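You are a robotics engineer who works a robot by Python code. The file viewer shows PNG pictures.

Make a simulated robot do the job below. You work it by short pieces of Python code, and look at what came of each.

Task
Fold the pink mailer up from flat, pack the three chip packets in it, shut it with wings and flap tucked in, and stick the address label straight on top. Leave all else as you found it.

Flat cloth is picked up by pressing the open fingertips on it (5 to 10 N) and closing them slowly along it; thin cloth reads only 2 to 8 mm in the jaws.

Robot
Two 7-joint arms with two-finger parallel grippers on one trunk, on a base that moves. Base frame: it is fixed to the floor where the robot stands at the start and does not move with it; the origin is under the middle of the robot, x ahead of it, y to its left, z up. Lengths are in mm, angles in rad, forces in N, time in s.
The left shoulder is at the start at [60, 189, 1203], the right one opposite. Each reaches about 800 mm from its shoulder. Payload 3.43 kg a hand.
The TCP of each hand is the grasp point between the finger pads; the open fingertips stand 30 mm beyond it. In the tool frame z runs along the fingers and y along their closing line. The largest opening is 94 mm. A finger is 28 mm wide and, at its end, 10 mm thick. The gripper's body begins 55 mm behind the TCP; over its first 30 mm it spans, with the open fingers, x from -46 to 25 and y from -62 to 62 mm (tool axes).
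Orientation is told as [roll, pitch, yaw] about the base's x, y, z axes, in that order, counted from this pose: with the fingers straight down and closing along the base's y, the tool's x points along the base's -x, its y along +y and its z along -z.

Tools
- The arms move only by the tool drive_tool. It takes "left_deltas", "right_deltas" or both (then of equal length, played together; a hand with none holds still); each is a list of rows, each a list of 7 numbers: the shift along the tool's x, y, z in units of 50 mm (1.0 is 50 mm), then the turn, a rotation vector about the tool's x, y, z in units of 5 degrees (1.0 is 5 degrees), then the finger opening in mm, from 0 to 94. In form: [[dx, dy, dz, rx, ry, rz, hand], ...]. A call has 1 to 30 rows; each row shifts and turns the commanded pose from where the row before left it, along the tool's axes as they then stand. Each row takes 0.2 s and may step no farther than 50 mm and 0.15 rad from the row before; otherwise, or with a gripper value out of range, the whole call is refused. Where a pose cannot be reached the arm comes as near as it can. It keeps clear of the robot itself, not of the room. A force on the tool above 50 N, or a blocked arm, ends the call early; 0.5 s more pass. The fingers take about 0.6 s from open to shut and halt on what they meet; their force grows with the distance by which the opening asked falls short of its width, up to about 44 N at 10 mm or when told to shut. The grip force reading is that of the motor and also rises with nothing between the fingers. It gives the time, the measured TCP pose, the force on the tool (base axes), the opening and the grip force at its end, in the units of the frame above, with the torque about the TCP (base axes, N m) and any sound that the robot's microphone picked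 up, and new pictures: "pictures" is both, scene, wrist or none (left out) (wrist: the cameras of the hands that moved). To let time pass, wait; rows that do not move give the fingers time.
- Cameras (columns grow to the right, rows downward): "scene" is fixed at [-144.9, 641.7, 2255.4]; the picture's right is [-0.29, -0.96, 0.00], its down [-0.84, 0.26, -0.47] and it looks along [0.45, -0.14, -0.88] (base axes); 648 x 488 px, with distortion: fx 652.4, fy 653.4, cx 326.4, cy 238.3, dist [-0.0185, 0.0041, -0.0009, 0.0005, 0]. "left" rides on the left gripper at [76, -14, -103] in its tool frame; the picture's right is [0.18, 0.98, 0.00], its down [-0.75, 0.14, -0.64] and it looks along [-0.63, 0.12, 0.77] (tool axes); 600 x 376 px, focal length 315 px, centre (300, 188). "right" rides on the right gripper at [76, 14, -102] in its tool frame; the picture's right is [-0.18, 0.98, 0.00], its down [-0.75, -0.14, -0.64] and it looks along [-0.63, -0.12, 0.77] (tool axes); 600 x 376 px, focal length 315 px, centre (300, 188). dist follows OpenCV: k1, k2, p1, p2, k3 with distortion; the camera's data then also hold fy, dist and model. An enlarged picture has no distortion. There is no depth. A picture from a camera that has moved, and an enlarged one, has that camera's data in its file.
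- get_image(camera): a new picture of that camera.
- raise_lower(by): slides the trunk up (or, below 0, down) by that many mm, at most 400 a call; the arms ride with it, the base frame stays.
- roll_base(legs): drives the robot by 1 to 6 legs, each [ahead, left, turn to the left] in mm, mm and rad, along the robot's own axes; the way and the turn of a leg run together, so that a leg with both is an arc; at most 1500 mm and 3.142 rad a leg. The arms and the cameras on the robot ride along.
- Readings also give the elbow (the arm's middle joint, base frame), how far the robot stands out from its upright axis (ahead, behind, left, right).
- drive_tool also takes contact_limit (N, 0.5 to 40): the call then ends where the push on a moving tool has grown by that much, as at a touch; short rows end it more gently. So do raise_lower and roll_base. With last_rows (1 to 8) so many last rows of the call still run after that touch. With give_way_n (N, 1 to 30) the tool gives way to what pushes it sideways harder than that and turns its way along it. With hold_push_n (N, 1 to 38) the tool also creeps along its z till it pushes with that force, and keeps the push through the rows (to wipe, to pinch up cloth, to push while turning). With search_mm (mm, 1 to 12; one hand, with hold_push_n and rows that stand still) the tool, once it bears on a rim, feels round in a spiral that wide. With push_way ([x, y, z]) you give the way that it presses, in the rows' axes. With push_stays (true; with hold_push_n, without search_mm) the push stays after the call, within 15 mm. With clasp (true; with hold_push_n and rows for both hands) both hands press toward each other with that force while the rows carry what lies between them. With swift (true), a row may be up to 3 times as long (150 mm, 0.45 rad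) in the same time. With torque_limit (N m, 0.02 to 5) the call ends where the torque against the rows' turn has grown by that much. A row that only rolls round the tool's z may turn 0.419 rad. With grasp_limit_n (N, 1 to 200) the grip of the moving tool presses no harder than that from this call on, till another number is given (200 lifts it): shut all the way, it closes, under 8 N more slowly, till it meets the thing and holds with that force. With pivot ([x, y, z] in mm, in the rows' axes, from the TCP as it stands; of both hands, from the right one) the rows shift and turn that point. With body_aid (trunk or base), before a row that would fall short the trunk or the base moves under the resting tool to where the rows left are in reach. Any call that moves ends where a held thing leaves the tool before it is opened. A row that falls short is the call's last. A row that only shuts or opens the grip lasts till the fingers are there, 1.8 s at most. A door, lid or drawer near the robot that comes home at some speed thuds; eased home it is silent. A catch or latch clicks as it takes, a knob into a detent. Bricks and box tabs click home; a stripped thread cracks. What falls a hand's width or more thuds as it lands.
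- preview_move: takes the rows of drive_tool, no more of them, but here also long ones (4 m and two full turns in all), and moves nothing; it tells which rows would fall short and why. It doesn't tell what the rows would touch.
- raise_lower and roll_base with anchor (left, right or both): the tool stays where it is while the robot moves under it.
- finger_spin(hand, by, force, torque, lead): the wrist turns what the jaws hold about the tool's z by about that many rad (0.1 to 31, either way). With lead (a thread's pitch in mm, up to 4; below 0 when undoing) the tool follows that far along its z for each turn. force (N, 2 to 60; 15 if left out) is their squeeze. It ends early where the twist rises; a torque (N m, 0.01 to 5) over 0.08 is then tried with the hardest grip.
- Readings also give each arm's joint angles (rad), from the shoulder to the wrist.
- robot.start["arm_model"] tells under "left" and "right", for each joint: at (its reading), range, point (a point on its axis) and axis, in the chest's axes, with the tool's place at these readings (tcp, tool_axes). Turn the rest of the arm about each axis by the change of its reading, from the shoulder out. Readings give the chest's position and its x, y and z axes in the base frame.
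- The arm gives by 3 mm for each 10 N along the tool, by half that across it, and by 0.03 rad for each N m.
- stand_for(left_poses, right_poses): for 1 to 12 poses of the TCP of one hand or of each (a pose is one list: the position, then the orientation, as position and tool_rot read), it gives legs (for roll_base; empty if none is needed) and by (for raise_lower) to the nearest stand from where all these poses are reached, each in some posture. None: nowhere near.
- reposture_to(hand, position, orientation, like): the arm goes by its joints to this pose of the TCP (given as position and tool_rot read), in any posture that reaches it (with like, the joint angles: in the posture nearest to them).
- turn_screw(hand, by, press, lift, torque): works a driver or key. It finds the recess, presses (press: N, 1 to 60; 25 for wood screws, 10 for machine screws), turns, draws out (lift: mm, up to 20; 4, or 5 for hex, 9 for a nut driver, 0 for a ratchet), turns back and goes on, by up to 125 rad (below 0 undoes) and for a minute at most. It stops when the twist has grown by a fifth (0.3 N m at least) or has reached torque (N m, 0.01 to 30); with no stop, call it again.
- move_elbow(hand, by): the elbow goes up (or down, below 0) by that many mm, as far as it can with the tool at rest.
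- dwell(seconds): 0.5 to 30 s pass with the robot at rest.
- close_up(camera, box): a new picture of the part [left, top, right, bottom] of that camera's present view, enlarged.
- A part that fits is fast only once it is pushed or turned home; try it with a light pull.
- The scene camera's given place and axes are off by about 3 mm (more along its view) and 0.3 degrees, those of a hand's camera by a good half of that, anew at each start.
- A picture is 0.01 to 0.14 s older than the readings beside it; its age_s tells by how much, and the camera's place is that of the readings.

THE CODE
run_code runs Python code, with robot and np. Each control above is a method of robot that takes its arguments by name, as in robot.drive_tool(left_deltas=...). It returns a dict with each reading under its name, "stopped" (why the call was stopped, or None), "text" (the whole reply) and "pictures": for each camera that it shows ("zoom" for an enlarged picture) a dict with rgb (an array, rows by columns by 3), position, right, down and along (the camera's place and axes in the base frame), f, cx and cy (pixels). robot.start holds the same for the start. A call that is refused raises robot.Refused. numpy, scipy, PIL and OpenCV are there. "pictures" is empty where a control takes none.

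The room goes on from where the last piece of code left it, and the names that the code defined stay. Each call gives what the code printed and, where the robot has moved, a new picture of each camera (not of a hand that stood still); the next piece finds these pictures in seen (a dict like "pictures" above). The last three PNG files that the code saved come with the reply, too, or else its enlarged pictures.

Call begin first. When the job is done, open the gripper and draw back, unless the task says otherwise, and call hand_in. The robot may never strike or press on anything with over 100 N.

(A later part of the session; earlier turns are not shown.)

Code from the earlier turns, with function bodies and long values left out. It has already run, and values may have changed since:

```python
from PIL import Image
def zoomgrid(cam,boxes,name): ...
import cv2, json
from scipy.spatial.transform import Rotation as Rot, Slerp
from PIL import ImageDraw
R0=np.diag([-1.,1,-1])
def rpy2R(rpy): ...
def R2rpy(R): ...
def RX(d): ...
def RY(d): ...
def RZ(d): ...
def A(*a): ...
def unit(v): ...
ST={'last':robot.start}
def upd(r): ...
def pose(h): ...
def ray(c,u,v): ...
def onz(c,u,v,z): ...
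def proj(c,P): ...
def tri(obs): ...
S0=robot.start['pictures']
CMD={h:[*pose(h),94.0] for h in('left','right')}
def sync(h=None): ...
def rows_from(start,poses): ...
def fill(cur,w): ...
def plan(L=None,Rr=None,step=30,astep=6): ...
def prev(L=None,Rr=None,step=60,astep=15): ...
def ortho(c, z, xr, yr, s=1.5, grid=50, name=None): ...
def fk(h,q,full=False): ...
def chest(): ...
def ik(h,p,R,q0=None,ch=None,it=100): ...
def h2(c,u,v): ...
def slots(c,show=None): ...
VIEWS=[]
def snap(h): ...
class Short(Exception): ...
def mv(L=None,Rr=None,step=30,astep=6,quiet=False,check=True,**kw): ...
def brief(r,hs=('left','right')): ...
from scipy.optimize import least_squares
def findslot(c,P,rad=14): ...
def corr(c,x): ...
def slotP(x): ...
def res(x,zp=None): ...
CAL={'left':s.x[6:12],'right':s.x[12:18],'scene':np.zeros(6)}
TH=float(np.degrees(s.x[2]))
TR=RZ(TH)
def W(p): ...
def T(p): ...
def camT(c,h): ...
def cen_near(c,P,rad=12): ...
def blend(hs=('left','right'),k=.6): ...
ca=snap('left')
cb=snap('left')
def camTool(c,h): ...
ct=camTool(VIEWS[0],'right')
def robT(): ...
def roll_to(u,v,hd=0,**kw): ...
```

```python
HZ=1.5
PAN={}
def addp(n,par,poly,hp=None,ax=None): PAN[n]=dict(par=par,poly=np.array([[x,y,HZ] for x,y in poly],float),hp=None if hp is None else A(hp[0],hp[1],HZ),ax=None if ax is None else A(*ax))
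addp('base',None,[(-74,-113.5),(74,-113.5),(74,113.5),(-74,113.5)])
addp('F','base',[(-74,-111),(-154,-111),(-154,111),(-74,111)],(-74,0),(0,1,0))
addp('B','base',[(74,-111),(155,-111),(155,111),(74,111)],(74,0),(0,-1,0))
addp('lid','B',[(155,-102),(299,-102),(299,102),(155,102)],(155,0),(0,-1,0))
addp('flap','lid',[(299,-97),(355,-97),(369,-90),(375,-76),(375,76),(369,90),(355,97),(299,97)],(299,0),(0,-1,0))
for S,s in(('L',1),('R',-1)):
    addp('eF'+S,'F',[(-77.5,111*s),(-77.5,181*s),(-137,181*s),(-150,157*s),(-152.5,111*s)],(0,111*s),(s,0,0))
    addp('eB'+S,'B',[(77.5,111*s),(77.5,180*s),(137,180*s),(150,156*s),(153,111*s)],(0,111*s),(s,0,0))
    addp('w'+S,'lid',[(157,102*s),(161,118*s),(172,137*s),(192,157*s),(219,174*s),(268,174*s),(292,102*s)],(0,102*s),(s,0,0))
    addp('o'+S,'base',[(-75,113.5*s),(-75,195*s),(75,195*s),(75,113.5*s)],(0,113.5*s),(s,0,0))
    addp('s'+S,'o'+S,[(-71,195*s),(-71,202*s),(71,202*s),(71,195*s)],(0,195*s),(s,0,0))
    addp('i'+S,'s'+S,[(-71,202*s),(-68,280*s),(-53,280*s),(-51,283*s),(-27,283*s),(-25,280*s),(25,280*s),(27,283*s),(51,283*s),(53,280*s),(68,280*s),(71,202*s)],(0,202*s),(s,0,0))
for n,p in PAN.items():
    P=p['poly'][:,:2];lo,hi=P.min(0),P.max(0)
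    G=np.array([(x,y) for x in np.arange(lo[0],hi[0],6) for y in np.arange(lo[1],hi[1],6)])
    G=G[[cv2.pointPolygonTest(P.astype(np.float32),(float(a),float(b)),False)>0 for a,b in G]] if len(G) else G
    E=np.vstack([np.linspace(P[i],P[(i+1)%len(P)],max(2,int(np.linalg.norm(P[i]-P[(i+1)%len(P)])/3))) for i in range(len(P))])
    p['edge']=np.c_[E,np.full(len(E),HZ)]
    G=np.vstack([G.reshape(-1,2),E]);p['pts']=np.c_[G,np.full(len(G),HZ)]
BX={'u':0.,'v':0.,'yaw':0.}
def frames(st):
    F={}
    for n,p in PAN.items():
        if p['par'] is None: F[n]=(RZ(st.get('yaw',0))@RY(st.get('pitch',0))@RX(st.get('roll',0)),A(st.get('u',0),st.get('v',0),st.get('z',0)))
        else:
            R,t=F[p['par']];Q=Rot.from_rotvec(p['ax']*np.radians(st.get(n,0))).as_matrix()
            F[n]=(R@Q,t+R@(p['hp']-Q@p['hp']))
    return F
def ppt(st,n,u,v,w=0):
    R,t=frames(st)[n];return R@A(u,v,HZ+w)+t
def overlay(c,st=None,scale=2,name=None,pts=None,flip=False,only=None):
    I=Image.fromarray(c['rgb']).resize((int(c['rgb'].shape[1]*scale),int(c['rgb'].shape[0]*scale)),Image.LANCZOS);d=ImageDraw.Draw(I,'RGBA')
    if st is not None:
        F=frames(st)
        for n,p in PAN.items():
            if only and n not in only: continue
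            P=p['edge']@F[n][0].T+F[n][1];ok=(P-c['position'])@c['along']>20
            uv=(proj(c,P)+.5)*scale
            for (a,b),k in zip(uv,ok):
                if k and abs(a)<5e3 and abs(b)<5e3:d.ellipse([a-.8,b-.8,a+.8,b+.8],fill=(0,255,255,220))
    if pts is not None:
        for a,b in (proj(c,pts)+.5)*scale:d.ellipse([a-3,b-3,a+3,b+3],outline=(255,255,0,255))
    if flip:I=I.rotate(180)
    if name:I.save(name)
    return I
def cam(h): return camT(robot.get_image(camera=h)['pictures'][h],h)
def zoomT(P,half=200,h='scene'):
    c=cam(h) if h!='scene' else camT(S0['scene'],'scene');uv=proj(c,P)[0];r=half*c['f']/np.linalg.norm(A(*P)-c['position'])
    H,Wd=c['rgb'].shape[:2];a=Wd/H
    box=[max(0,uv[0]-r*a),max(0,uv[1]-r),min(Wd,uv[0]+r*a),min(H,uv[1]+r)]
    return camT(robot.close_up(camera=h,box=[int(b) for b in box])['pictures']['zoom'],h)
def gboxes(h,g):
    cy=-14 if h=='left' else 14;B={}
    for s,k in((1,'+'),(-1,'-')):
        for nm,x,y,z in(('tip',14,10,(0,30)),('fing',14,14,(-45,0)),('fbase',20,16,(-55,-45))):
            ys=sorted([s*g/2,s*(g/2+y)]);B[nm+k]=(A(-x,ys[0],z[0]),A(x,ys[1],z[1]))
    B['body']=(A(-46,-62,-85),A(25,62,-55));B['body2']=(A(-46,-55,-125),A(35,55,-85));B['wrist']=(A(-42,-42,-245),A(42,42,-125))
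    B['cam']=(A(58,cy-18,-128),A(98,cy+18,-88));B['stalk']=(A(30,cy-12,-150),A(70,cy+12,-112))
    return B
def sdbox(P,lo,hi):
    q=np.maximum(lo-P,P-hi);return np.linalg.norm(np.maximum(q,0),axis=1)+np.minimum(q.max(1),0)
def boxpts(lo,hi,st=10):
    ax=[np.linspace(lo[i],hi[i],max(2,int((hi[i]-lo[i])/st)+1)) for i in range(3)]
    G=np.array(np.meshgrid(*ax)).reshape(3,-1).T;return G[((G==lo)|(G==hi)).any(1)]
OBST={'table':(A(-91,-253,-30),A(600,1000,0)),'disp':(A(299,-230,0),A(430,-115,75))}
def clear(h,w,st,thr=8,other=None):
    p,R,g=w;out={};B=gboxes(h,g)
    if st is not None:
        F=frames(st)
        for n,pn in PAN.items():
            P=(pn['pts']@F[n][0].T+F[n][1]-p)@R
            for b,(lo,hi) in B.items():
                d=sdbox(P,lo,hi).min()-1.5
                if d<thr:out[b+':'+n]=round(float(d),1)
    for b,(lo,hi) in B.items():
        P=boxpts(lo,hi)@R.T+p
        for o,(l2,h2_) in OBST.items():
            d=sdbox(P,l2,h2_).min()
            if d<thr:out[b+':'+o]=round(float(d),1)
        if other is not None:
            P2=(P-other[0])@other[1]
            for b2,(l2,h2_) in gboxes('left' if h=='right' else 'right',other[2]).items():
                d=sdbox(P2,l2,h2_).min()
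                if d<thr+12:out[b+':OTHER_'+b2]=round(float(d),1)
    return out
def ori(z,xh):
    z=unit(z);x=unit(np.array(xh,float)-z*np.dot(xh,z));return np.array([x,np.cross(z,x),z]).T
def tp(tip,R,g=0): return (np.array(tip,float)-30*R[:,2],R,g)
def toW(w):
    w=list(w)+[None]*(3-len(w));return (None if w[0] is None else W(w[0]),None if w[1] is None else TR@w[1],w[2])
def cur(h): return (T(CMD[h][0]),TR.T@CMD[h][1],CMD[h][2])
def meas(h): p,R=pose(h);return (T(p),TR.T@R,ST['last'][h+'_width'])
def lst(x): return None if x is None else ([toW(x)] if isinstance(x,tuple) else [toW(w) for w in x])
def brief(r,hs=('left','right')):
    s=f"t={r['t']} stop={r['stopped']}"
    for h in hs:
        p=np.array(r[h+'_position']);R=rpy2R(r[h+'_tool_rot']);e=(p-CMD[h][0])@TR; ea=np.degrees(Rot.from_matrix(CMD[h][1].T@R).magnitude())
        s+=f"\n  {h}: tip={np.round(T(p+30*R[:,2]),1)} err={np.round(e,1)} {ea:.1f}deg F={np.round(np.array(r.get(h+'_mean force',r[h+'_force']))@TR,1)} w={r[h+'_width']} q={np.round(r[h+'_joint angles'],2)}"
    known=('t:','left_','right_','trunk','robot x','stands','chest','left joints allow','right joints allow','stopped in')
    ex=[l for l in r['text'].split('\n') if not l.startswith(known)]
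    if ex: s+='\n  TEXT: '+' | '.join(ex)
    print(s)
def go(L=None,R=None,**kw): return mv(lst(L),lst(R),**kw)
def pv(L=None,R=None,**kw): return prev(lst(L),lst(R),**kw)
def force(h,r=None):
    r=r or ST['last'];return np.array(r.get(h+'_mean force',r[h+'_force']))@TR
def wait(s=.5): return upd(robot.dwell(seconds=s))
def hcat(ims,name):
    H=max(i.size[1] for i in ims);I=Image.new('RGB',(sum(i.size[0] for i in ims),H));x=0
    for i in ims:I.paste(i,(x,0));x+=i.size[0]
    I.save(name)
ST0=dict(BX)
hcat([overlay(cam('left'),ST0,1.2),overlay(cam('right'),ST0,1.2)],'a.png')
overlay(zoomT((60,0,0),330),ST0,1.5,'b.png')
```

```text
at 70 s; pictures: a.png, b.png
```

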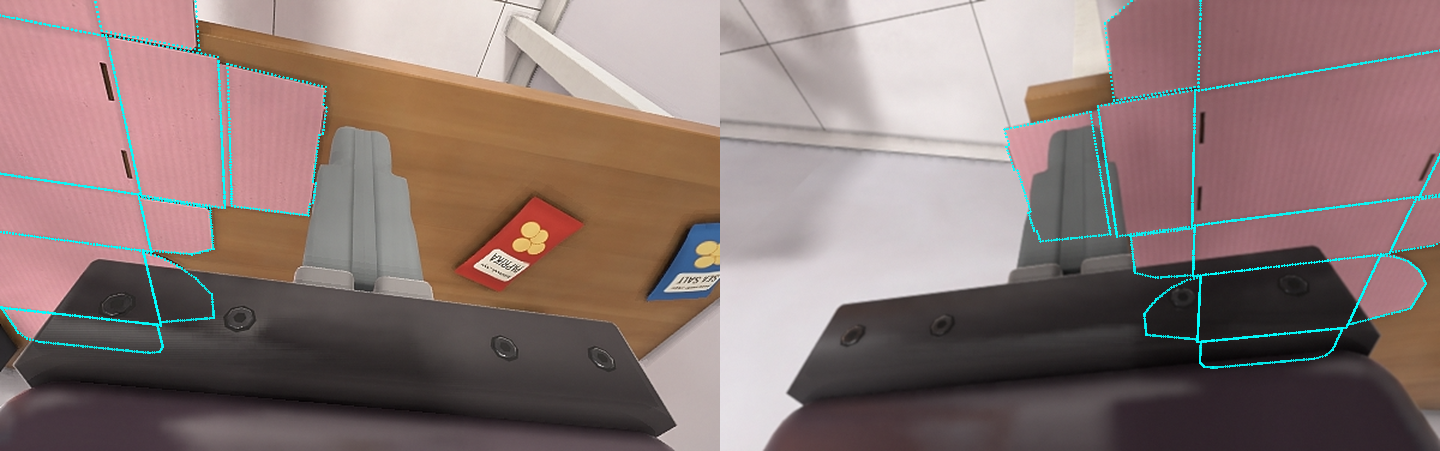

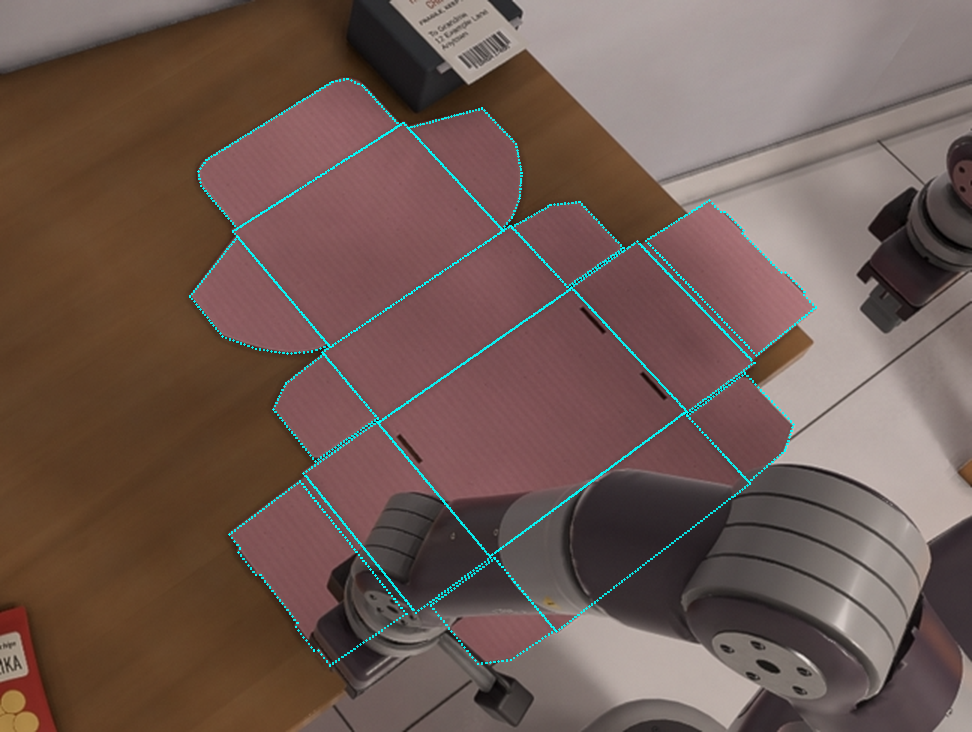

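```python
def support(R,n,g=0):  # how far the fingertip block sticks out along n from tip centre
    a=R.T@n; return 13*abs(a[0])+(9+g/2)*abs(a[1])-(0 if a[2]>0 else 0)
def tip_on(st,pn,u,v,R,side=-1,gap=0,g=0):
    # fingertip touches panel pn at flat coords (u,v) from side (-1 outside, +1 inside)
    Rp,t=frames(st)[pn];n=Rp[:,2]*side;P=Rp@A(u,v,HZ)+t+n*(1.5+gap)
    a=R.T@(-n); off=R@A(13*np.tanh(a[0]*8),(9+g/2)*np.tanh(a[1]*8),0)
    tip=P-off; tip=tip+n*(support(R,-n,g)-(tip-P)@n)
    return tp(tip,R,g)
RLh=ori((0,-np.sin(np.radians(20)),-np.cos(np.radians(20))),(0,1,0))
HL=tp((48,70,8),RLh)
def dirv(az,el): return A(np.cos(np.radians(az))*np.cos(np.radians(el)),np.sin(np.radians(az))*np.cos(np.radians(el)),-np.sin(np.radians(el)))
RRp=ori(dirv(0,40),(0,0,-1))
for th in(-8,0,15,30,45,60,90,110,130):
    st=dict(F=th);w=tip_on(st,'F',-140,-60,RRp)
    cp,cR=chest()
    print(th,np.round(w[0]+30*w[1][:,2]),clear('right',w,st,3,HL),[np.round(x,2) for x in ik('right',*toW(w)[:2])], [np.round(x,2) for x in ik('right',*toW(w)[:2],ch=(cp-TR@A(70,0,0),cR))])
print(ik('left',*toW(HL)[:2]),ik('left',*toW(HL)[:2],ch=(cp-TR@A(70,0,0),cR)))
```

```text
-8 [-148.  -60.  -19.] {'tip+:F': -5.2, 'tip-:F': -6.1} [array([-1.26,  0.8 ,  1.16,  1.72,  0.95, -1.12,  0.58]), np.float64(0.0), np.float64(0.0)] [array([-0.86,  0.84,  1.03,  1.72,  0.68, -1.2 ,  0.37]), np.float64(0.0), np.float64(0.0)]
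0 [-148.  -60.  -10.] {'tip+:F': -5.2, 'tip-:F': -6.1} [array([-1.27,  0.76,  1.16,  1.76,  0.95, -1.12,  0.58]), np.float64(0.0), np.float64(0.0)] [array([-0.87,  0.8 ,  1.03,  1.76,  0.68, -1.2 ,  0.37]), np.float64(0.0), np.float64(0.0)]
15 [-146.  -60.    7.] {'tip+:F': -5.2, 'tip-:F': -6.1} [array([-1.25,  0.69,  1.16,  1.82,  0.95, -1.12,  0.56]), np.float64(0.0), np.float64(0.0)] [array([-0.86,  0.73,  1.03,  1.82,  0.68, -1.19,  0.35]), np.float64(0.0), np.float64(0.0)]
30 [-140.  -60.   23.] {'tip+:F': -3.5, 'tip-:F': -3.5} [array([-1.21,  0.63,  1.14,  1.88,  0.92, -1.12,  0.53]), np.float64(0.0), np.float64(0.0)] [array([-0.83,  0.68,  1.  ,  1.87,  0.67, -1.18,  0.33]), np.float64(0.0), np.float64(0.0)]
45 [-130.  -60.   37.] {'tip+:F': -0.8, 'tip-:F': -0.8} [array([-1.15,  0.58,  1.11,  1.94,  0.88, -1.13,  0.49]), np.float64(0.1), np.float64(0.01)] [array([-0.79,  0.64,  0.96,  1.92,  0.64, -1.16,  0.29]), np.float64(0.0), np.float64(0.0)]
60 [-117.  -60.   48.] {'tip+:F': -0.4, 'tip-:F': -0.4} [array([-1.06,  0.55,  1.08,  1.98,  0.83, -1.15,  0.44]), np.float64(0.02), np.float64(0.0)] [array([-0.74,  0.61,  0.92,  1.95,  0.61, -1.14,  0.25]), np.float64(0.0), np.float64(0.0)]
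90 [-84. -60.  58.] {'tip+:F': -0.0, 'tip-:F': -0.0} [array([-0.89,  0.54,  0.99,  2.01,  0.72, -1.15,  0.34]), np.float64(0.01), np.float64(0.0)] [array([-0.64,  0.62,  0.83,  1.95,  0.55, -1.08,  0.17]), np.float64(0.08), np.float64(0.01)]
110 [-61. -60.  54.] {'tip+:F': 0.0, 'tip-:F': 0.0} [array([-0.8 ,  0.58,  0.95,  1.98,  0.65, -1.15,  0.28]), np.float64(0.0), np.float64(0.0)] [array([-0.58,  0.65,  0.78,  1.91,  0.51, -1.05,  0.13]), np.float64(0.03), np.float64(0.0)]
130 [-33. -60.  53.] {'tip+:F': -0.0, 'tip-:F': -0.0} [array([-0.7 ,  0.61,  0.88,  1.96,  0.58, -1.12,  0.22]), np.float64(0.0), np.float64(0.0)] [array([-0.52,  0.69,  0.72,  1.86,  0.48, -0.99,  0.08]), np.float64(0.0), np.float64(0.0)]
(array([-0.092,  0.695,  0.891,  1.053,  0.673,  0.579, -2.07 ]), np.float64(0.0006510845083342588), np.float64(0.00012407157398244974)) (array([-0.079,  0.998,  0.57 ,  0.889,  0.535,  0.733, -1.909]), np.float64(0.1333493175195655), np.float64(0.008132416528434381))
at 70 s; pictures: none, as the robot has not moved
```

```python
def press(h,n=10,d=(0,0,-1),maxd=25,lim=3):
    p,R,g=cur(h);d=unit(d);kw={'L' if h=='left' else 'R':(p+d*maxd,R,g)}
    r=go(**kw,step=2,contact_limit=lim,quiet=True)
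    for i in range(4):
        wait(.5);f=-force(h)@d
        if abs(f-n)<2.0:break
        p,R,g=cur(h);w=(p+d*np.clip((n-f)/3.0,-4,4),R,g);go(**{'L' if h=='left' else 'R':[w,w]},quiet=True)
    brief(ST['last'],(h,))
go(L=[tp((0,150,150),RLh),tp((48,70,25),RLh)],R=[tp((-190,-100,120),RRp),tp((-185,-60,-10),RRp)])
blend()
press('left',10)
go(R=[tp((-175,-60,-22),RRp),tp((-146,-60,-24),RRp)],step=10)
hcat([overlay(cam('left'),ST0,1.2),overlay(cam('right'),ST0,1.2)],'a.png')
```

```text
PREVIEW chunk 0 of 22 : right hand would fall short: row 5, 6, 7, 8, 9, 10, 11, 12, 13, 14, 15, 16, 17, 18, 19, 20, 21, 22 (row 5: the arm would meet the robot's body; short by 5.0 mm and 0.035 rad; the last pose is in reach with the trunk moved by 150.0 mm; with body_aid the robot looks for a place from which the rows are in reach)
Traceback (most recent call last):
  File "code22", line 10, in <module>
    go(L=[tp((0,150,150),RLh),tp((48,70,25),RLh)],R=[tp((-190,-100,120),RRp),tp((-185,-60,-10),RRp)])
    ~~^^^^^^^^^^^^^^^^^^^^^^^^^^^^^^^^^^^^^^^^^^^^^^^^^^^^^^^^^^^^^^^^^^^^^^^^^^^^^^^^^^^^^^^^^^^^^^^
  File "code20", line 107, in go
    def go(L=None,R=None,**kw): return mv(lst(L),lst(R),**kw)
                                       ~~^^^^^^^^^^^^^^^^^^^^
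  File "code14", line 9, in mv
    if 'every row is in reach' not in t: print('PREVIEW chunk',i,'of',n,':',t); raise Short()
                                                                                ^^^^^^^^^^^^^
Short
at 70 s; pictures: scene
```

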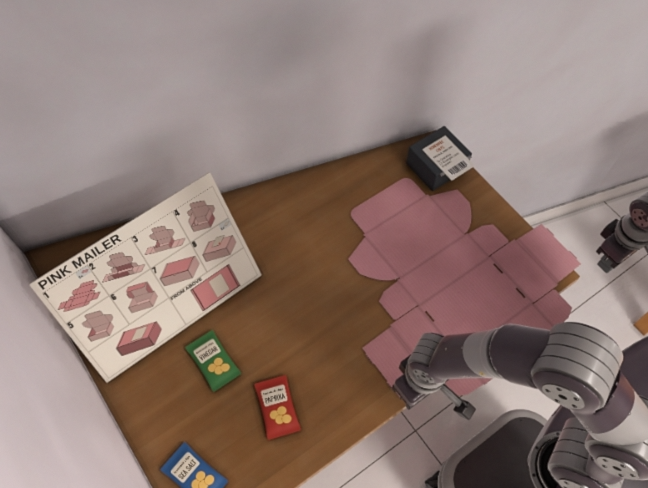

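```python
roll_to(-500,0)
RRp=ori(dirv(0,50),(0,0,-1))
pv(L=[tp((0,150,150),RLh),tp((48,70,25),RLh)],R=[tp((-185,-100,80),RRp),tp((-180,-60,-10),RRp),tp((-146,-60,-24),RRp),tp((-84,-60,58),RRp)])
```

```text
robot (array([-504.47 ,   -0.563]), np.float64(0.35309275244466676)) None []
right hand would fall short: row 3, 4, 5, 6, 7, 8, 9, 10, 11, 12 (row 3: joint 2 at its end (1 is at the shoulder); short by 9.0 mm and 0.052 rad; another posture of the arm reaches the last pose; with body_aid the robot looks for a place from which the rows are in reach)
at 71 s; pictures: scene, right, left
```

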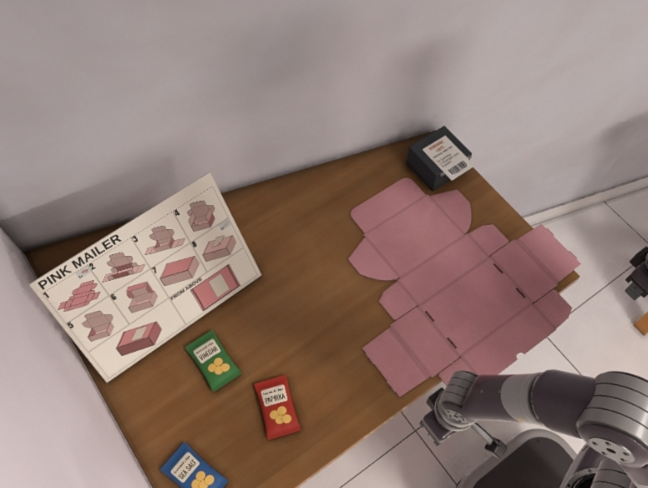

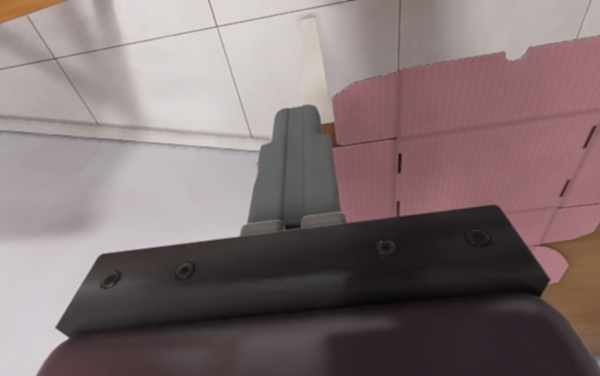

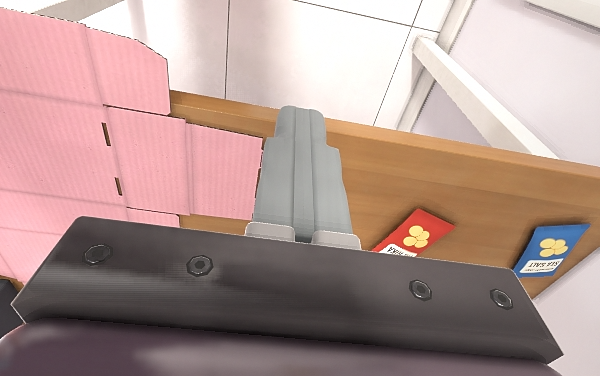

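```python
RV=R0.copy()
pv(R=[tp((-175,-120,30),RV),tp((-180,-80,-10),RRp),tp((-146,-60,-24),RRp),tp((-84,-60,58),RRp),tp((-40,-60,58),RRp)])
RRq=ori(dirv(25,50),(0,0,-1))
pv(R=[tp((-175,-120,30),RZ(25)@RV),tp((-180,-60,-10),RRq),tp((-146,-60,-24),RRq),tp((-84,-60,58),RRq),tp((-40,-60,58),RRq)])
print(cur('right'),ST['last']['right_joint angles'])
```

```text
right hand would fall short: row 6 (row 6: the arm would meet the robot's body; short by 11.0 mm and 0.122 rad; another posture of the arm reaches the last pose; with body_aid the robot looks for a place from which the rows are in reach)
right hand would fall short: row 6 (row 6: the arm would meet the robot's body; short by 6.0 mm and 0.052 rad; another posture of the arm reaches the last pose; with body_aid the robot looks for a place from which the rows are in reach)
(array([-203.193, -202.215,  210.9  ]), array([[-1.   , -0.011,  0.003],
       [-0.011,  1.   ,  0.001],
       [-0.003,  0.001, -1.   ]]), 0) [0.058, 0.105, 0.295, 2.375, 0.005, 0.365, -0.066]
at 71 s; pictures: scene
```

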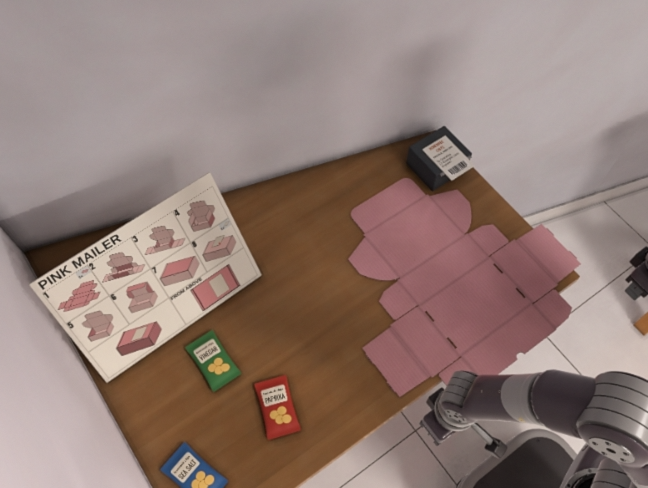

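```python
def trunk(by,**kw):
    r=upd(robot.raise_lower(by=by,**kw));sync();print('chest z',r['chest position'][2]-840,r['stopped']);return r
trunk(100)
pv(L=[tp((0,150,150),RLh),tp((48,70,25),RLh),tp((48,70,0),RLh)],R=[tp((-175,-120,30),RV),tp((-180,-80,-10),RRp),tp((-146,-60,-24),RRp),tp((-84,-60,58),RRp),tp((-40,-60,58),RRp)],step=40,astep=8)
```

```text
chest z 465.0 None
every row is in reach
at 73 s; pictures: scene, right, left
```

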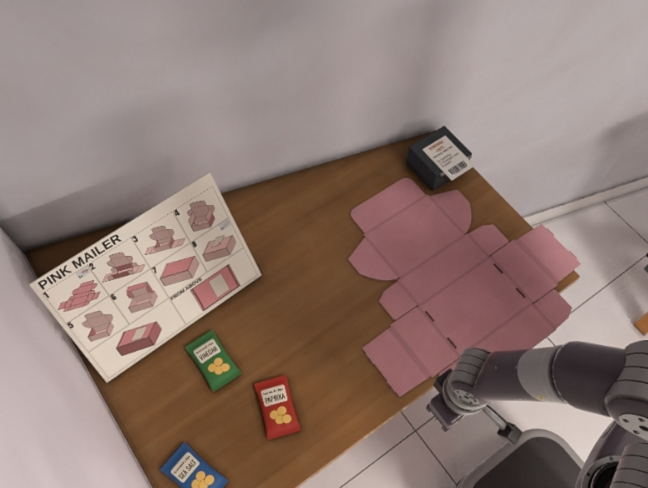

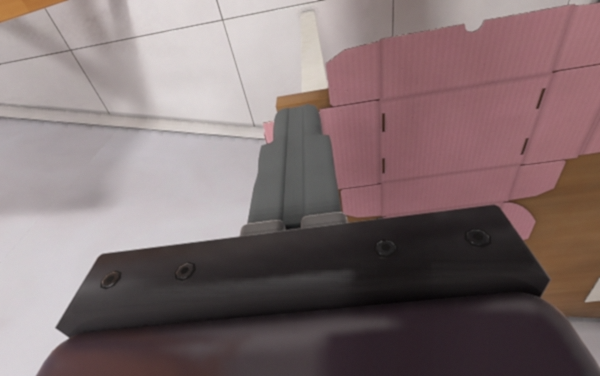

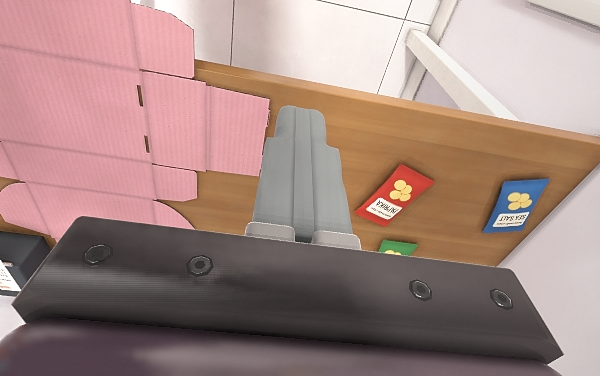

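```python
go(L=[tp((0,150,150),RLh),tp((48,70,35),RLh)],R=[tp((-175,-120,40),RV),tp((-188,-70,-10),RRp)])
blend()
press('left',10,maxd=35)
print(clear('right',tp((-146,-60,-32),RRp),ST0,10))
go(R=[tp((-182,-60,-32),RRp),tp((-146,-60,-32),RRp)],step=10)
hcat([overlay(cam('left'),ST0,1.2),overlay(cam('right'),ST0,1.2)],'a.png')
```

```text
t=78.2 stop=None
  left: tip=[47.8 70.5 34.8] err=[-0.1  0.4 -0.2] 0.3deg F=[-0.1 -0.9 -0.6] w=0.0 q=[-0.08  1.27  0.48  0.75  0.56  0.69 -1.93]
  right: tip=[-188.5  -70.5  -10.1] err=[-0.5 -0.4 -0.1] 0.2deg F=[-0.7 -0.1 -0.4] w=0.0 q=[-0.87  1.22  0.84  1.65  0.59 -1.13  0.47]
t=82.1 stop=stopped in row 17 (left hand): the force on the tool changed by as much as was asked; the commanded pose now lies on the row's line, as far along as the tool got
  left: tip=[48.8 70.9  8. ] err=[0.8 0.5 8.1] 0.1deg F=[-0.   0.9  0.9] w=0.0 q=[-0.08  1.39  0.44  0.67  0.56  0.7  -1.93]
t=84.7 stop=None
  left: tip=[48.1 69.3  6.8] err=[-0.6 -1.5  2.9] 0.1deg F=[-2.1 -0.3  9.5] w=0.0 q=[-0.08  1.4   0.43  0.67  0.56  0.7  -1.93]
{'tip+:F': 0.1, 'fing+:F': -0.1, 'tip-:F': 0.1, 'fing-:F': -0.1}
t=86.5 stop=None
  right: tip=[-147.2  -60.2  -32. ] err=[-1.2 -0.1  0. ] 0.2deg F=[ 0.5  0.3 -0.2] w=0.0 q=[-0.74  1.29  0.76  1.52  0.53 -1.05  0.33]
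at 87 s; pictures: scene, right, left, a.png
```

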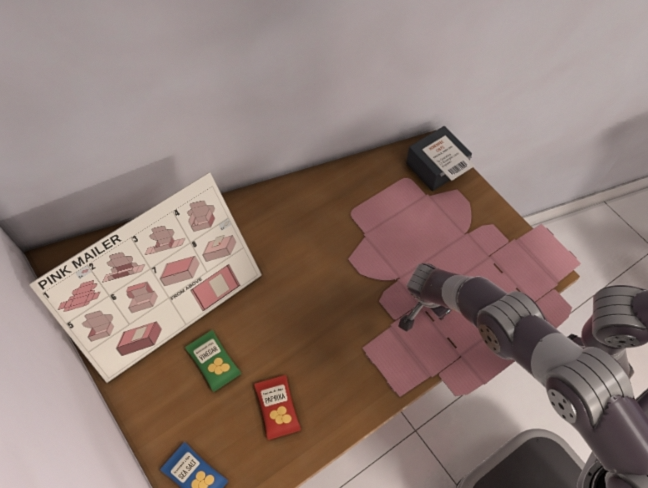

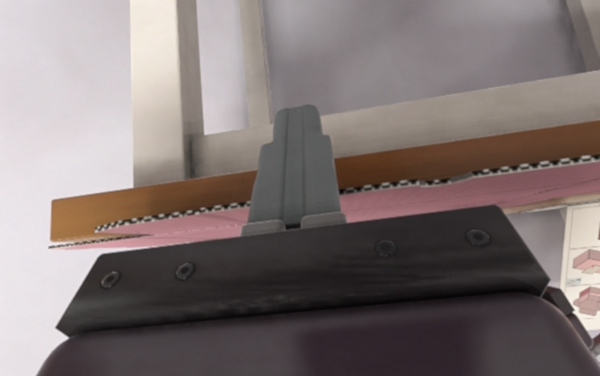

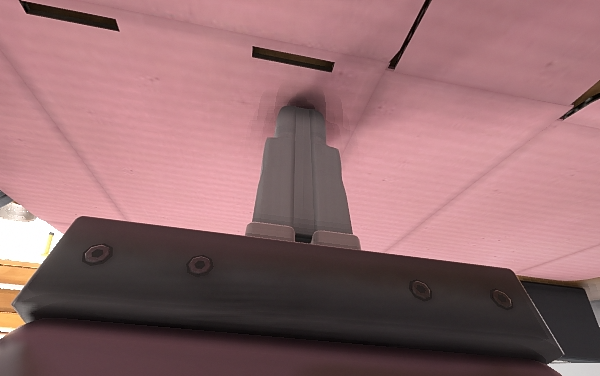

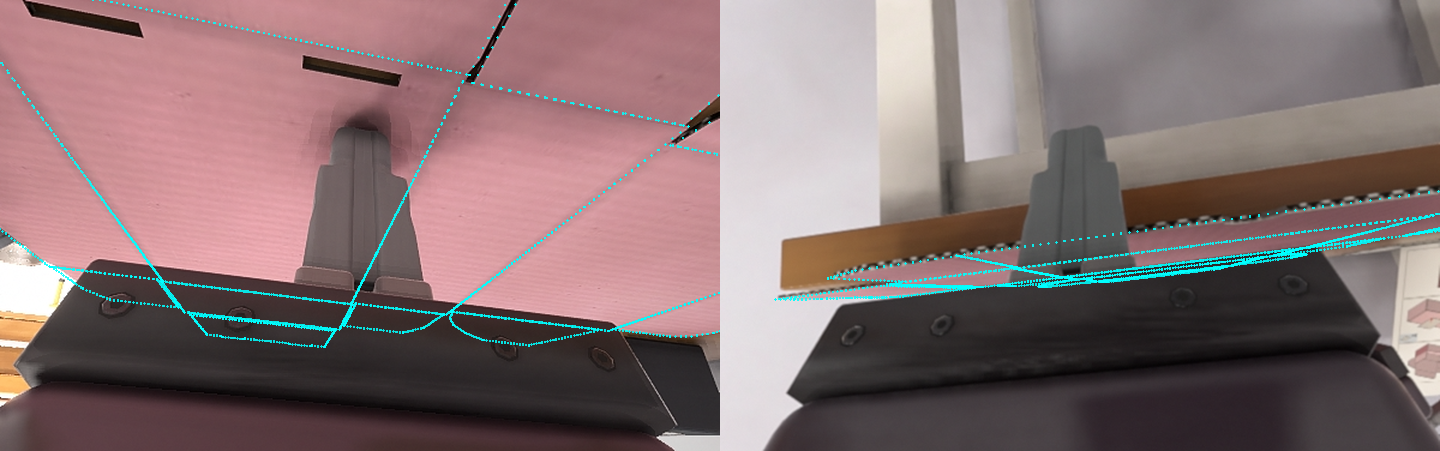

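```python
def mind(h,w,st,pn,parts=('tip','fing')):
    p,R,g=w;F=frames(st);P=(PAN[pn]['pts']@F[pn][0].T+F[pn][1]-p)@R
    return min(sdbox(P,lo,hi).min() for b,(lo,hi) in gboxes(h,g).items() if b.startswith(parts))-1.5
def pushw(h,st,pn,u,v,R,side=-1,gap=0,g=0):
    w=tip_on(st,pn,u,v,R,side,0,g);n=frames(st)[pn][0][:,2]*side
    for k in range(60):
        if mind(h,w,st,pn)>-1.0:break
        w=(w[0]+n*1.0,R,g)
    return (w[0]+n*gap,R,g)
prevth=0
for th in(20,45,70,90):
    ws=[pushw('right',dict(F=t),'F',-138,-60,RRp) for t in np.arange(prevth+5,th+1,5)]
    r=go(R=ws,quiet=True);wait(1);print(th,end=' ');brief(ST['last']);prevth=th
ca=cam('right')
go(R=[pushw('right',dict(F=t),'F',-138,-60,RRp) for t in(80,70,60,50)]+[tp((-185,-60,30),RRp)],step=10)
wait(1)
hcat([overlay(ca,dict(F=90),1.2,flip=True),overlay(cam('right'),dict(F=60),1.2,flip=True)],'a.png')
overlay(zoomT((-60,30,0),200),dict(F=60),1.5,'b.png')
```

```text
20 t=88.7 stop=None
  left: tip=[49.  68.7  9.4] err=[ 0.3 -2.1  5.5] 0.1deg F=[-2.4 -0.3 12.6] w=0.0 q=[-0.08  1.4   0.43  0.66  0.55  0.7  -1.93]
  right: tip=[-149.6  -60.9    5.6] err=[-1.5 -0.6  1.4] 0.5deg F=[-2.4 -1.4 -1.9] w=0.0 q=[-0.75  1.15  0.79  1.66  0.53 -1.06  0.35]
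45 t=91.2 stop=None
  left: tip=[49.8 68.7  9.9] err=[ 1. -2.  6.] 0.4deg F=[ 0.  -2.1 16.4] w=0.0 q=[-0.08  1.39  0.43  0.66  0.56  0.7  -1.93]
  right: tip=[-132.6  -60.7   37.1] err=[-0.9 -0.5  1.3] 0.4deg F=[-3.7 -1.7 -2.1] w=0.0 q=[-0.69  1.03  0.78  1.74  0.5  -1.04  0.3 ]
70 t=93.4 stop=None
  left: tip=[50.7 68.6  9.9] err=[ 1.8 -2.1  5.9] 0.5deg F=[ 1.6 -3.9 14.2] w=0.0 q=[-0.08  1.39  0.43  0.66  0.56  0.7  -1.93]
  right: tip=[-109.5  -61.9   53.6] err=[-2.1 -1.6  0.9] 0.6deg F=[-4.3  0.  -1.6] w=0.0 q=[-0.62  0.97  0.75  1.77  0.47 -0.99  0.24]
90 t=95.5 stop=None
  left: tip=[51.  68.4 10.7] err=[ 2.1 -2.3  6.8] 0.5deg F=[ 2.  -2.6 15.7] w=0.0 q=[-0.08  1.39  0.43  0.66  0.56  0.7  -1.93]
  right: tip=[-88.5 -60.8  57.8] err=[-2.9 -0.7  0.8] 0.4deg F=[-4.9 -0.5 -1.9] w=0.0 q=[-0.57  0.96  0.72  1.75  0.45 -0.94  0.18]
t=100.8 stop=None
  right: tip=[-186.8  -59.8   30.7] err=[-1.8  0.4  0.7] 0.5deg F=[0.7 0.4 0. ] w=0.0 q=[-0.9   1.38  0.39  2.03  0.58 -1.19  0.54]
at 102 s; pictures: scene, right, a.png, b.png
```

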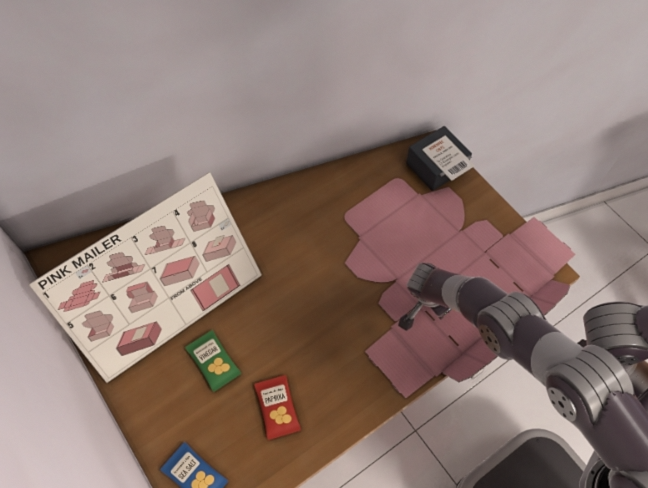

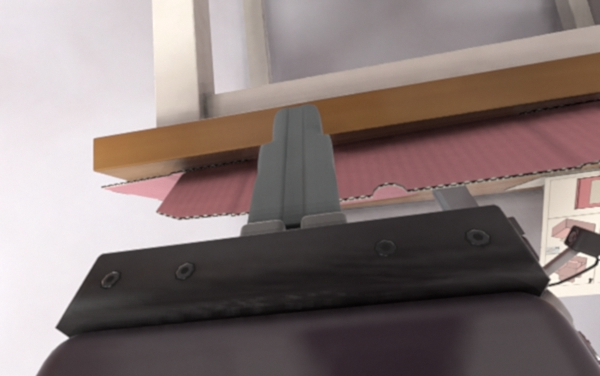

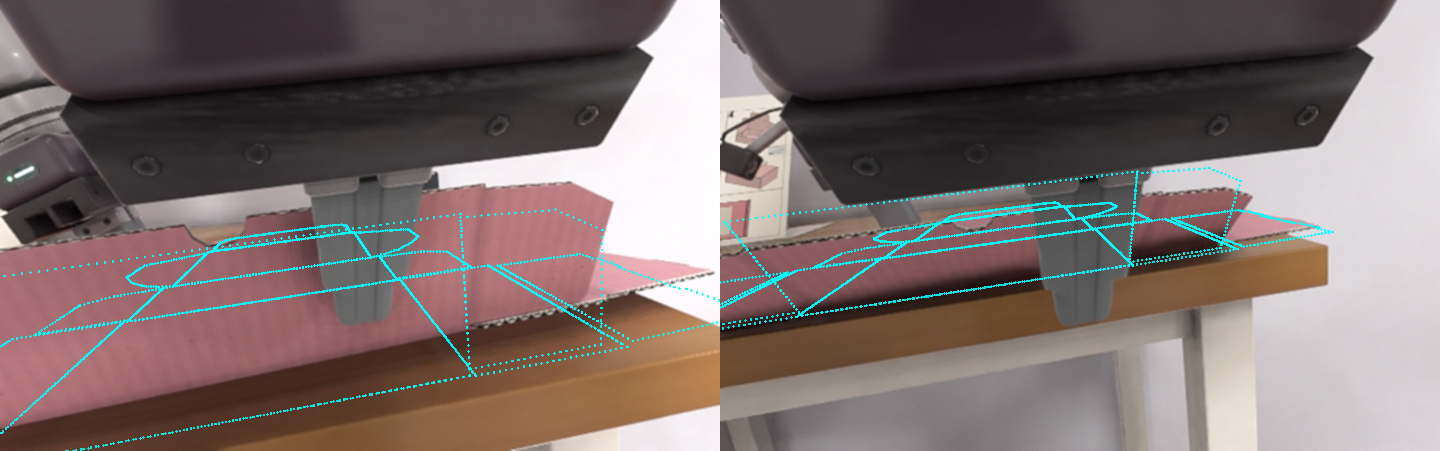

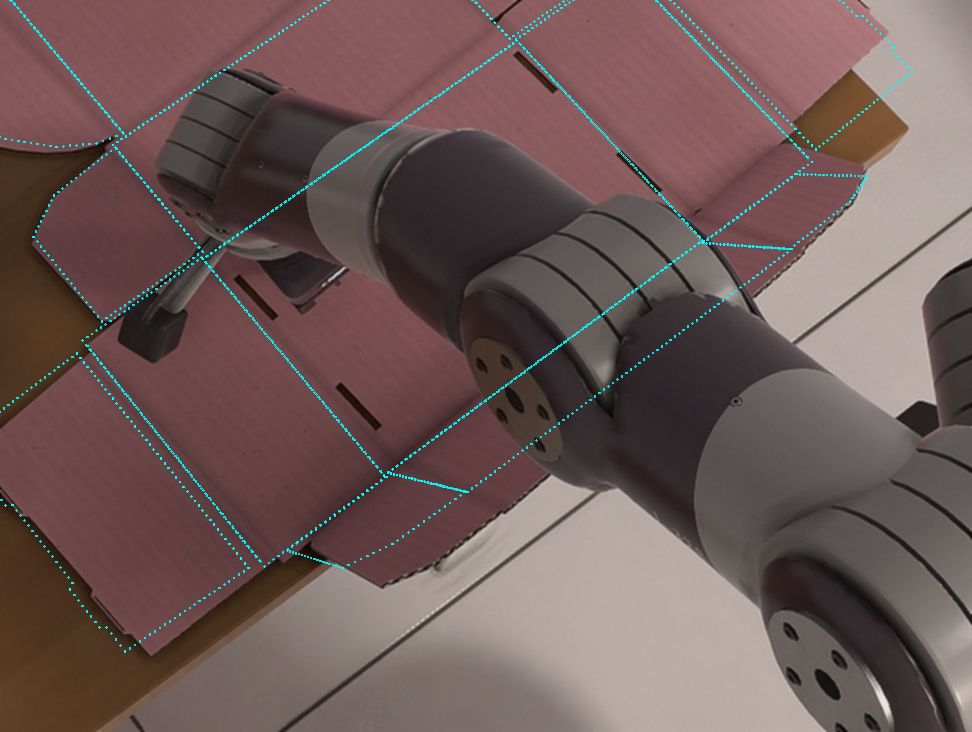

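```python
def px(c,u,v,scale=1,flip=False,x0=0):
    H,Wd=c['rgb'].shape[:2];u=(u-x0)/scale;v=v/scale
    if flip:u,v=Wd-u,H-v
    return (c,u-.5,v-.5)
def fit(st,free,obs,prior=None):
    def rs(x):
        s=dict(st);s.update(zip(free,x));F=frames(s);o=[]
        for (c,u,v),pn,(a,b) in obs:
            P=F[pn][0]@A(a,b,HZ)+F[pn][1];o+=list((proj(c,P)[0]-(u,v))*np.linalg.norm(P-c['position'])/c['f'])
        return np.r_[o,(x-x0)*.01]
    x0=np.array([st.get(k,0) for k in free],float);s=least_squares(rs,x0,loss='soft_l1',f_scale=2)
    out=dict(st);out.update({k:round(float(x),1) for k,x in zip(free,s.x)});print({k:out[k] for k in free},'res mm',np.round(s.fun[:2*len(obs)],1));return out
cz=zoomT((-60,30,0),200);cr=cam('right')
s1=fit(dict(F=30),['u','v','yaw','F'],[(px(cz,257,296,1.5),'base',(39,106.7)),(px(cz,358,406,1.5),'base',(-39,106.7)),(px(cz,535,72,1.5),'base',(39,-106.7)),(px(cz,383,586,1.5),'eFL',(-137,181)),(px(cr,157,213),'eFR',(-137,-181))])
s2=fit(dict(s1,F=80),['u','z','pitch','F'],[(px(ca,485,184,1.2,True),'F',(-154,-111)),(px(ca,571,182,1.2,True),'eFR',(-150,-157)),(px(ca,612,203,1.2,True),'eFR',(-137,-181)),(px(ca,598,298,1.2,True),'eFR',(-77.5,-181)),(px(ca,470,326,1.2,True),'base',(-74,-112))])
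hcat([overlay(ca,s2,1.2,flip=True),overlay(cr,s1,1.2,flip=True)],'a.png')
overlay(cz,s1,1.5,'b.png')
```

```text
{'u': 8.5, 'v': -4.8, 'yaw': 3.7, 'F': 43.9} res mm [-0.4  0.7  0.5 -0.4 -0.2 -0.6 -0.9  0.5 -0.7  0.5]
{'u': 10.6, 'z': 12.7, 'pitch': 1.5, 'F': 73.6} res mm [ 0.3 -0.4 -1.6  0.7  0.3  1.8  7.5 -0.8 -1.5 -1.2]
at 102 s; pictures: a.png, b.png
```

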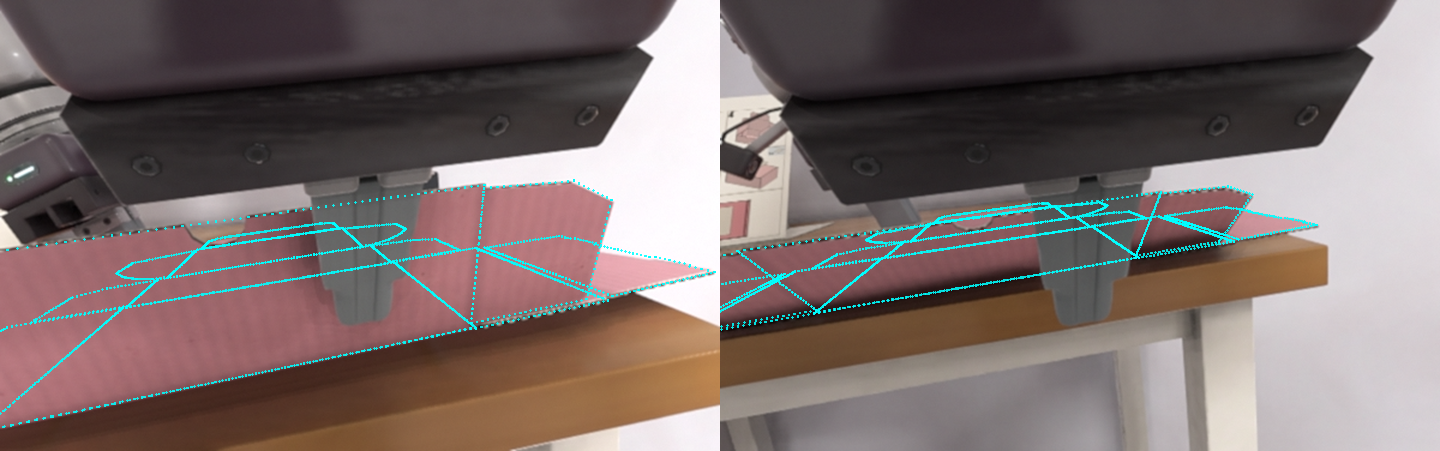

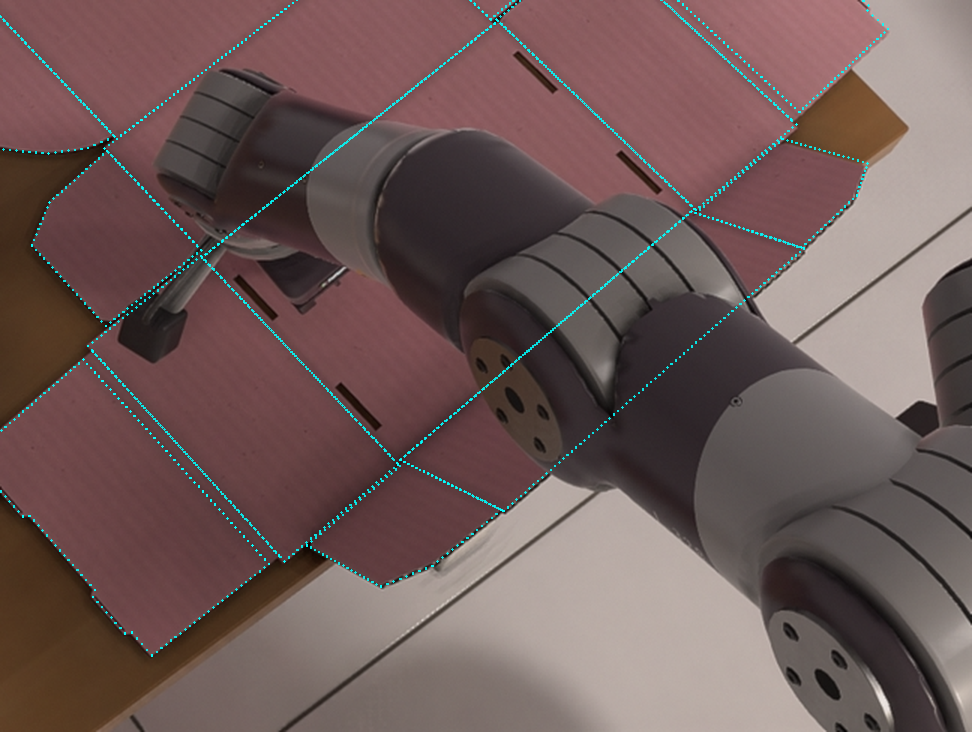

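```python
def pinch(st,pn,u,v,d,xh,g=0):
    Rp,t=frames(st)[pn];z=Rp@unit([d[0],d[1],0]);n=Rp[:,2];x=np.cross(n,z)
    if x@(Rp@A(xh[0],xh[1],0))<0:x=-x
    return tp(Rp@A(u,v,HZ)+t,np.array([x,np.cross(z,x),z]).T,g)
def back(w,d,g=None): return (w[0]-w[1][:,2]*d,w[1],w[2] if g is None else g)
def up(w,d,g=None): return (w[0]+A(0,0,d),w[1],w[2] if g is None else g)
def setg(w,g): return (w[0],w[1],g)
S=dict(s1)
go(L=[up(cur('left'),30),tp((-20,200,120),RLh)])
PD=(np.cos(np.radians(20)),np.sin(np.radians(20)))
w=pinch(S,'F',-106,-40,PD,(0,-1),24)
print(clear('right',w,S,10),clear('right',back(w,70),S,10))
path=[back(w,75),w]+[pinch(dict(S,F=t),'F',-106,-40,PD,(0,-1),24) for t in(70,90,105,122)]
pv(R=[tp((-195,-80,70),RRp)]+path,step=40,astep=8)
```

```text
t=103.7 stop=None
  left: tip=[-21.2 199.4 118. ] err=[-1.3 -0.6 -2. ] 0.3deg F=[ 0.7 -0.2 -0.2] w=0.0 q=[ 0.21  0.79  0.76  1.09  0.58  0.66 -2.28]
{'tip+:table': 7.3} {}
right hand would fall short: row 1, 2, 28 (row 1: the arm would meet the robot's body; short by 12.0 mm and 0.0 rad; another posture of the arm reaches the last pose; with body_aid the robot looks for a place from which the rows are in reach)
at 104 s; pictures: scene, left
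```

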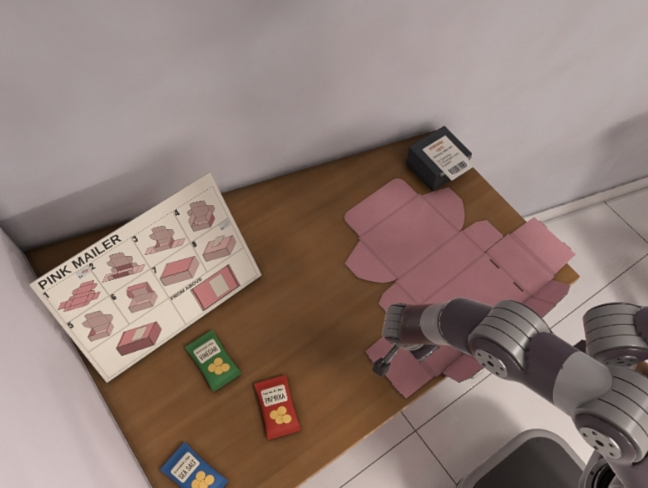

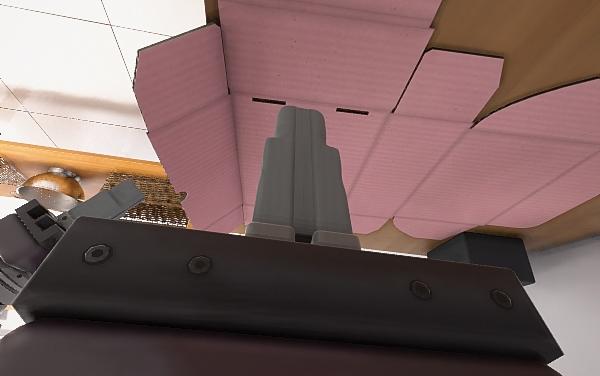

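```python
def pvs(L=None,R=None,step=45,astep=8):
    for k in range(6):
        out=plan(lst(L),lst(R),step*1.25**k,astep*1.25**k)
        n=len(next(iter(out.values())))
        if n<=30:break
    t=robot.preview_move(**{h+'_deltas':rows_from(CMD[h],out[h]) for h in out})['text']
    return 'ok' if 'every row is in reach' in t else f'n={n} '+t[:260]
for a in(20,30,40):
    PD=(np.cos(np.radians(a)),np.sin(np.radians(a)))
    w=pinch(S,'F',-110,-30,PD,(0,-1),24)
    path=[back(w,70),w]+[pinch(dict(S,F=t),'F',-110,-30,PD,(0,-1),24) for t in(70,90,105,122)]
    print(a,np.round(back(w,70)[0]),clear('right',w,S,8),pvs(R=[tp((-160,-80,75),ori(dirv(15,55),(0,0,-1)))]+path))
```

```text
20 [-155.  -80.   92.] {} ok
30 [-148.  -95.   87.] {} ok
40 [-140. -109.   80.] {'body:F': 3.7, 'cam:eFR': -1.1, 'tip+:table': 7.7} ok
at 104 s; pictures: scene
```

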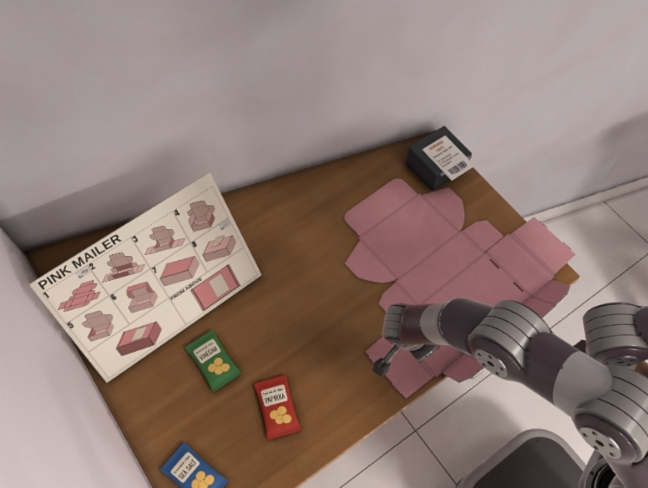

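```python
def path_pts(h,ws,step=8,astep=5,start=None):
    c=list(start or cur(h));out=[]
    for w in ([ws] if isinstance(ws,tuple) else ws):
        t=fill(c,w);rv=Rot.from_matrix(c[1].T@t[1]).as_rotvec();n=max(1,int(np.ceil(max(np.linalg.norm(t[0]-c[0])/step,np.degrees(np.linalg.norm(rv))/astep))))
        out+=[(c[0]+(t[0]-c[0])*k/n,c[1]@Rot.from_rotvec(rv*k/n).as_matrix(),t[2]) for k in range(1,n+1)];c=t
    return out
def chk(h,ws,st,thr=4,other=True,start=None):
    o=cur('left' if h=='right' else 'right') if other is True else other;worst={}
    for i,w in enumerate(path_pts(h,ws,start=start)):
        for k,d in clear(h,w,st,thr,o).items():
            if k not in worst or d<worst[k][0]:worst[k]=(d,i)
    return worst
a=25;PD=(np.cos(np.radians(a)),np.sin(np.radians(a)))
w=pinch(S,'F',-108,-35,PD,(0,-1),24)
ws=[tp((-172,-80,70),ori(dirv(15,55),(0,0,-1))),back(w,70),w]
print(chk('right',ws,S),pvs(R=ws))
go(R=ws[:2]);blend();go(R=[w,w],step=12)
hcat([overlay(cam('left'),S,1.2,flip=True),overlay(cam('right'),S,1.2,flip=True)],'a.png')
```

```text
{} ok
t=107.9 stop=None
  right: tip=[-132.7  -77.1   70.3] err=[-1.5  1.5  1.3] 0.3deg F=[-0.3  0.2 -0.6] w=24.1 q=[-0.02  1.31  0.49  2.   -0.46 -1.48 -1.55]
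t=110.1 stop=None
  right: tip=[-87.5 -45.1  25.8] err=[0.1 1.  0.9] 0.4deg F=[ 0.1  0.4 -0.4] w=24.1 q=[-0.16  1.43  0.4   1.79 -0.37 -1.33 -1.4 ]
at 110 s; pictures: scene, right, a.png
```

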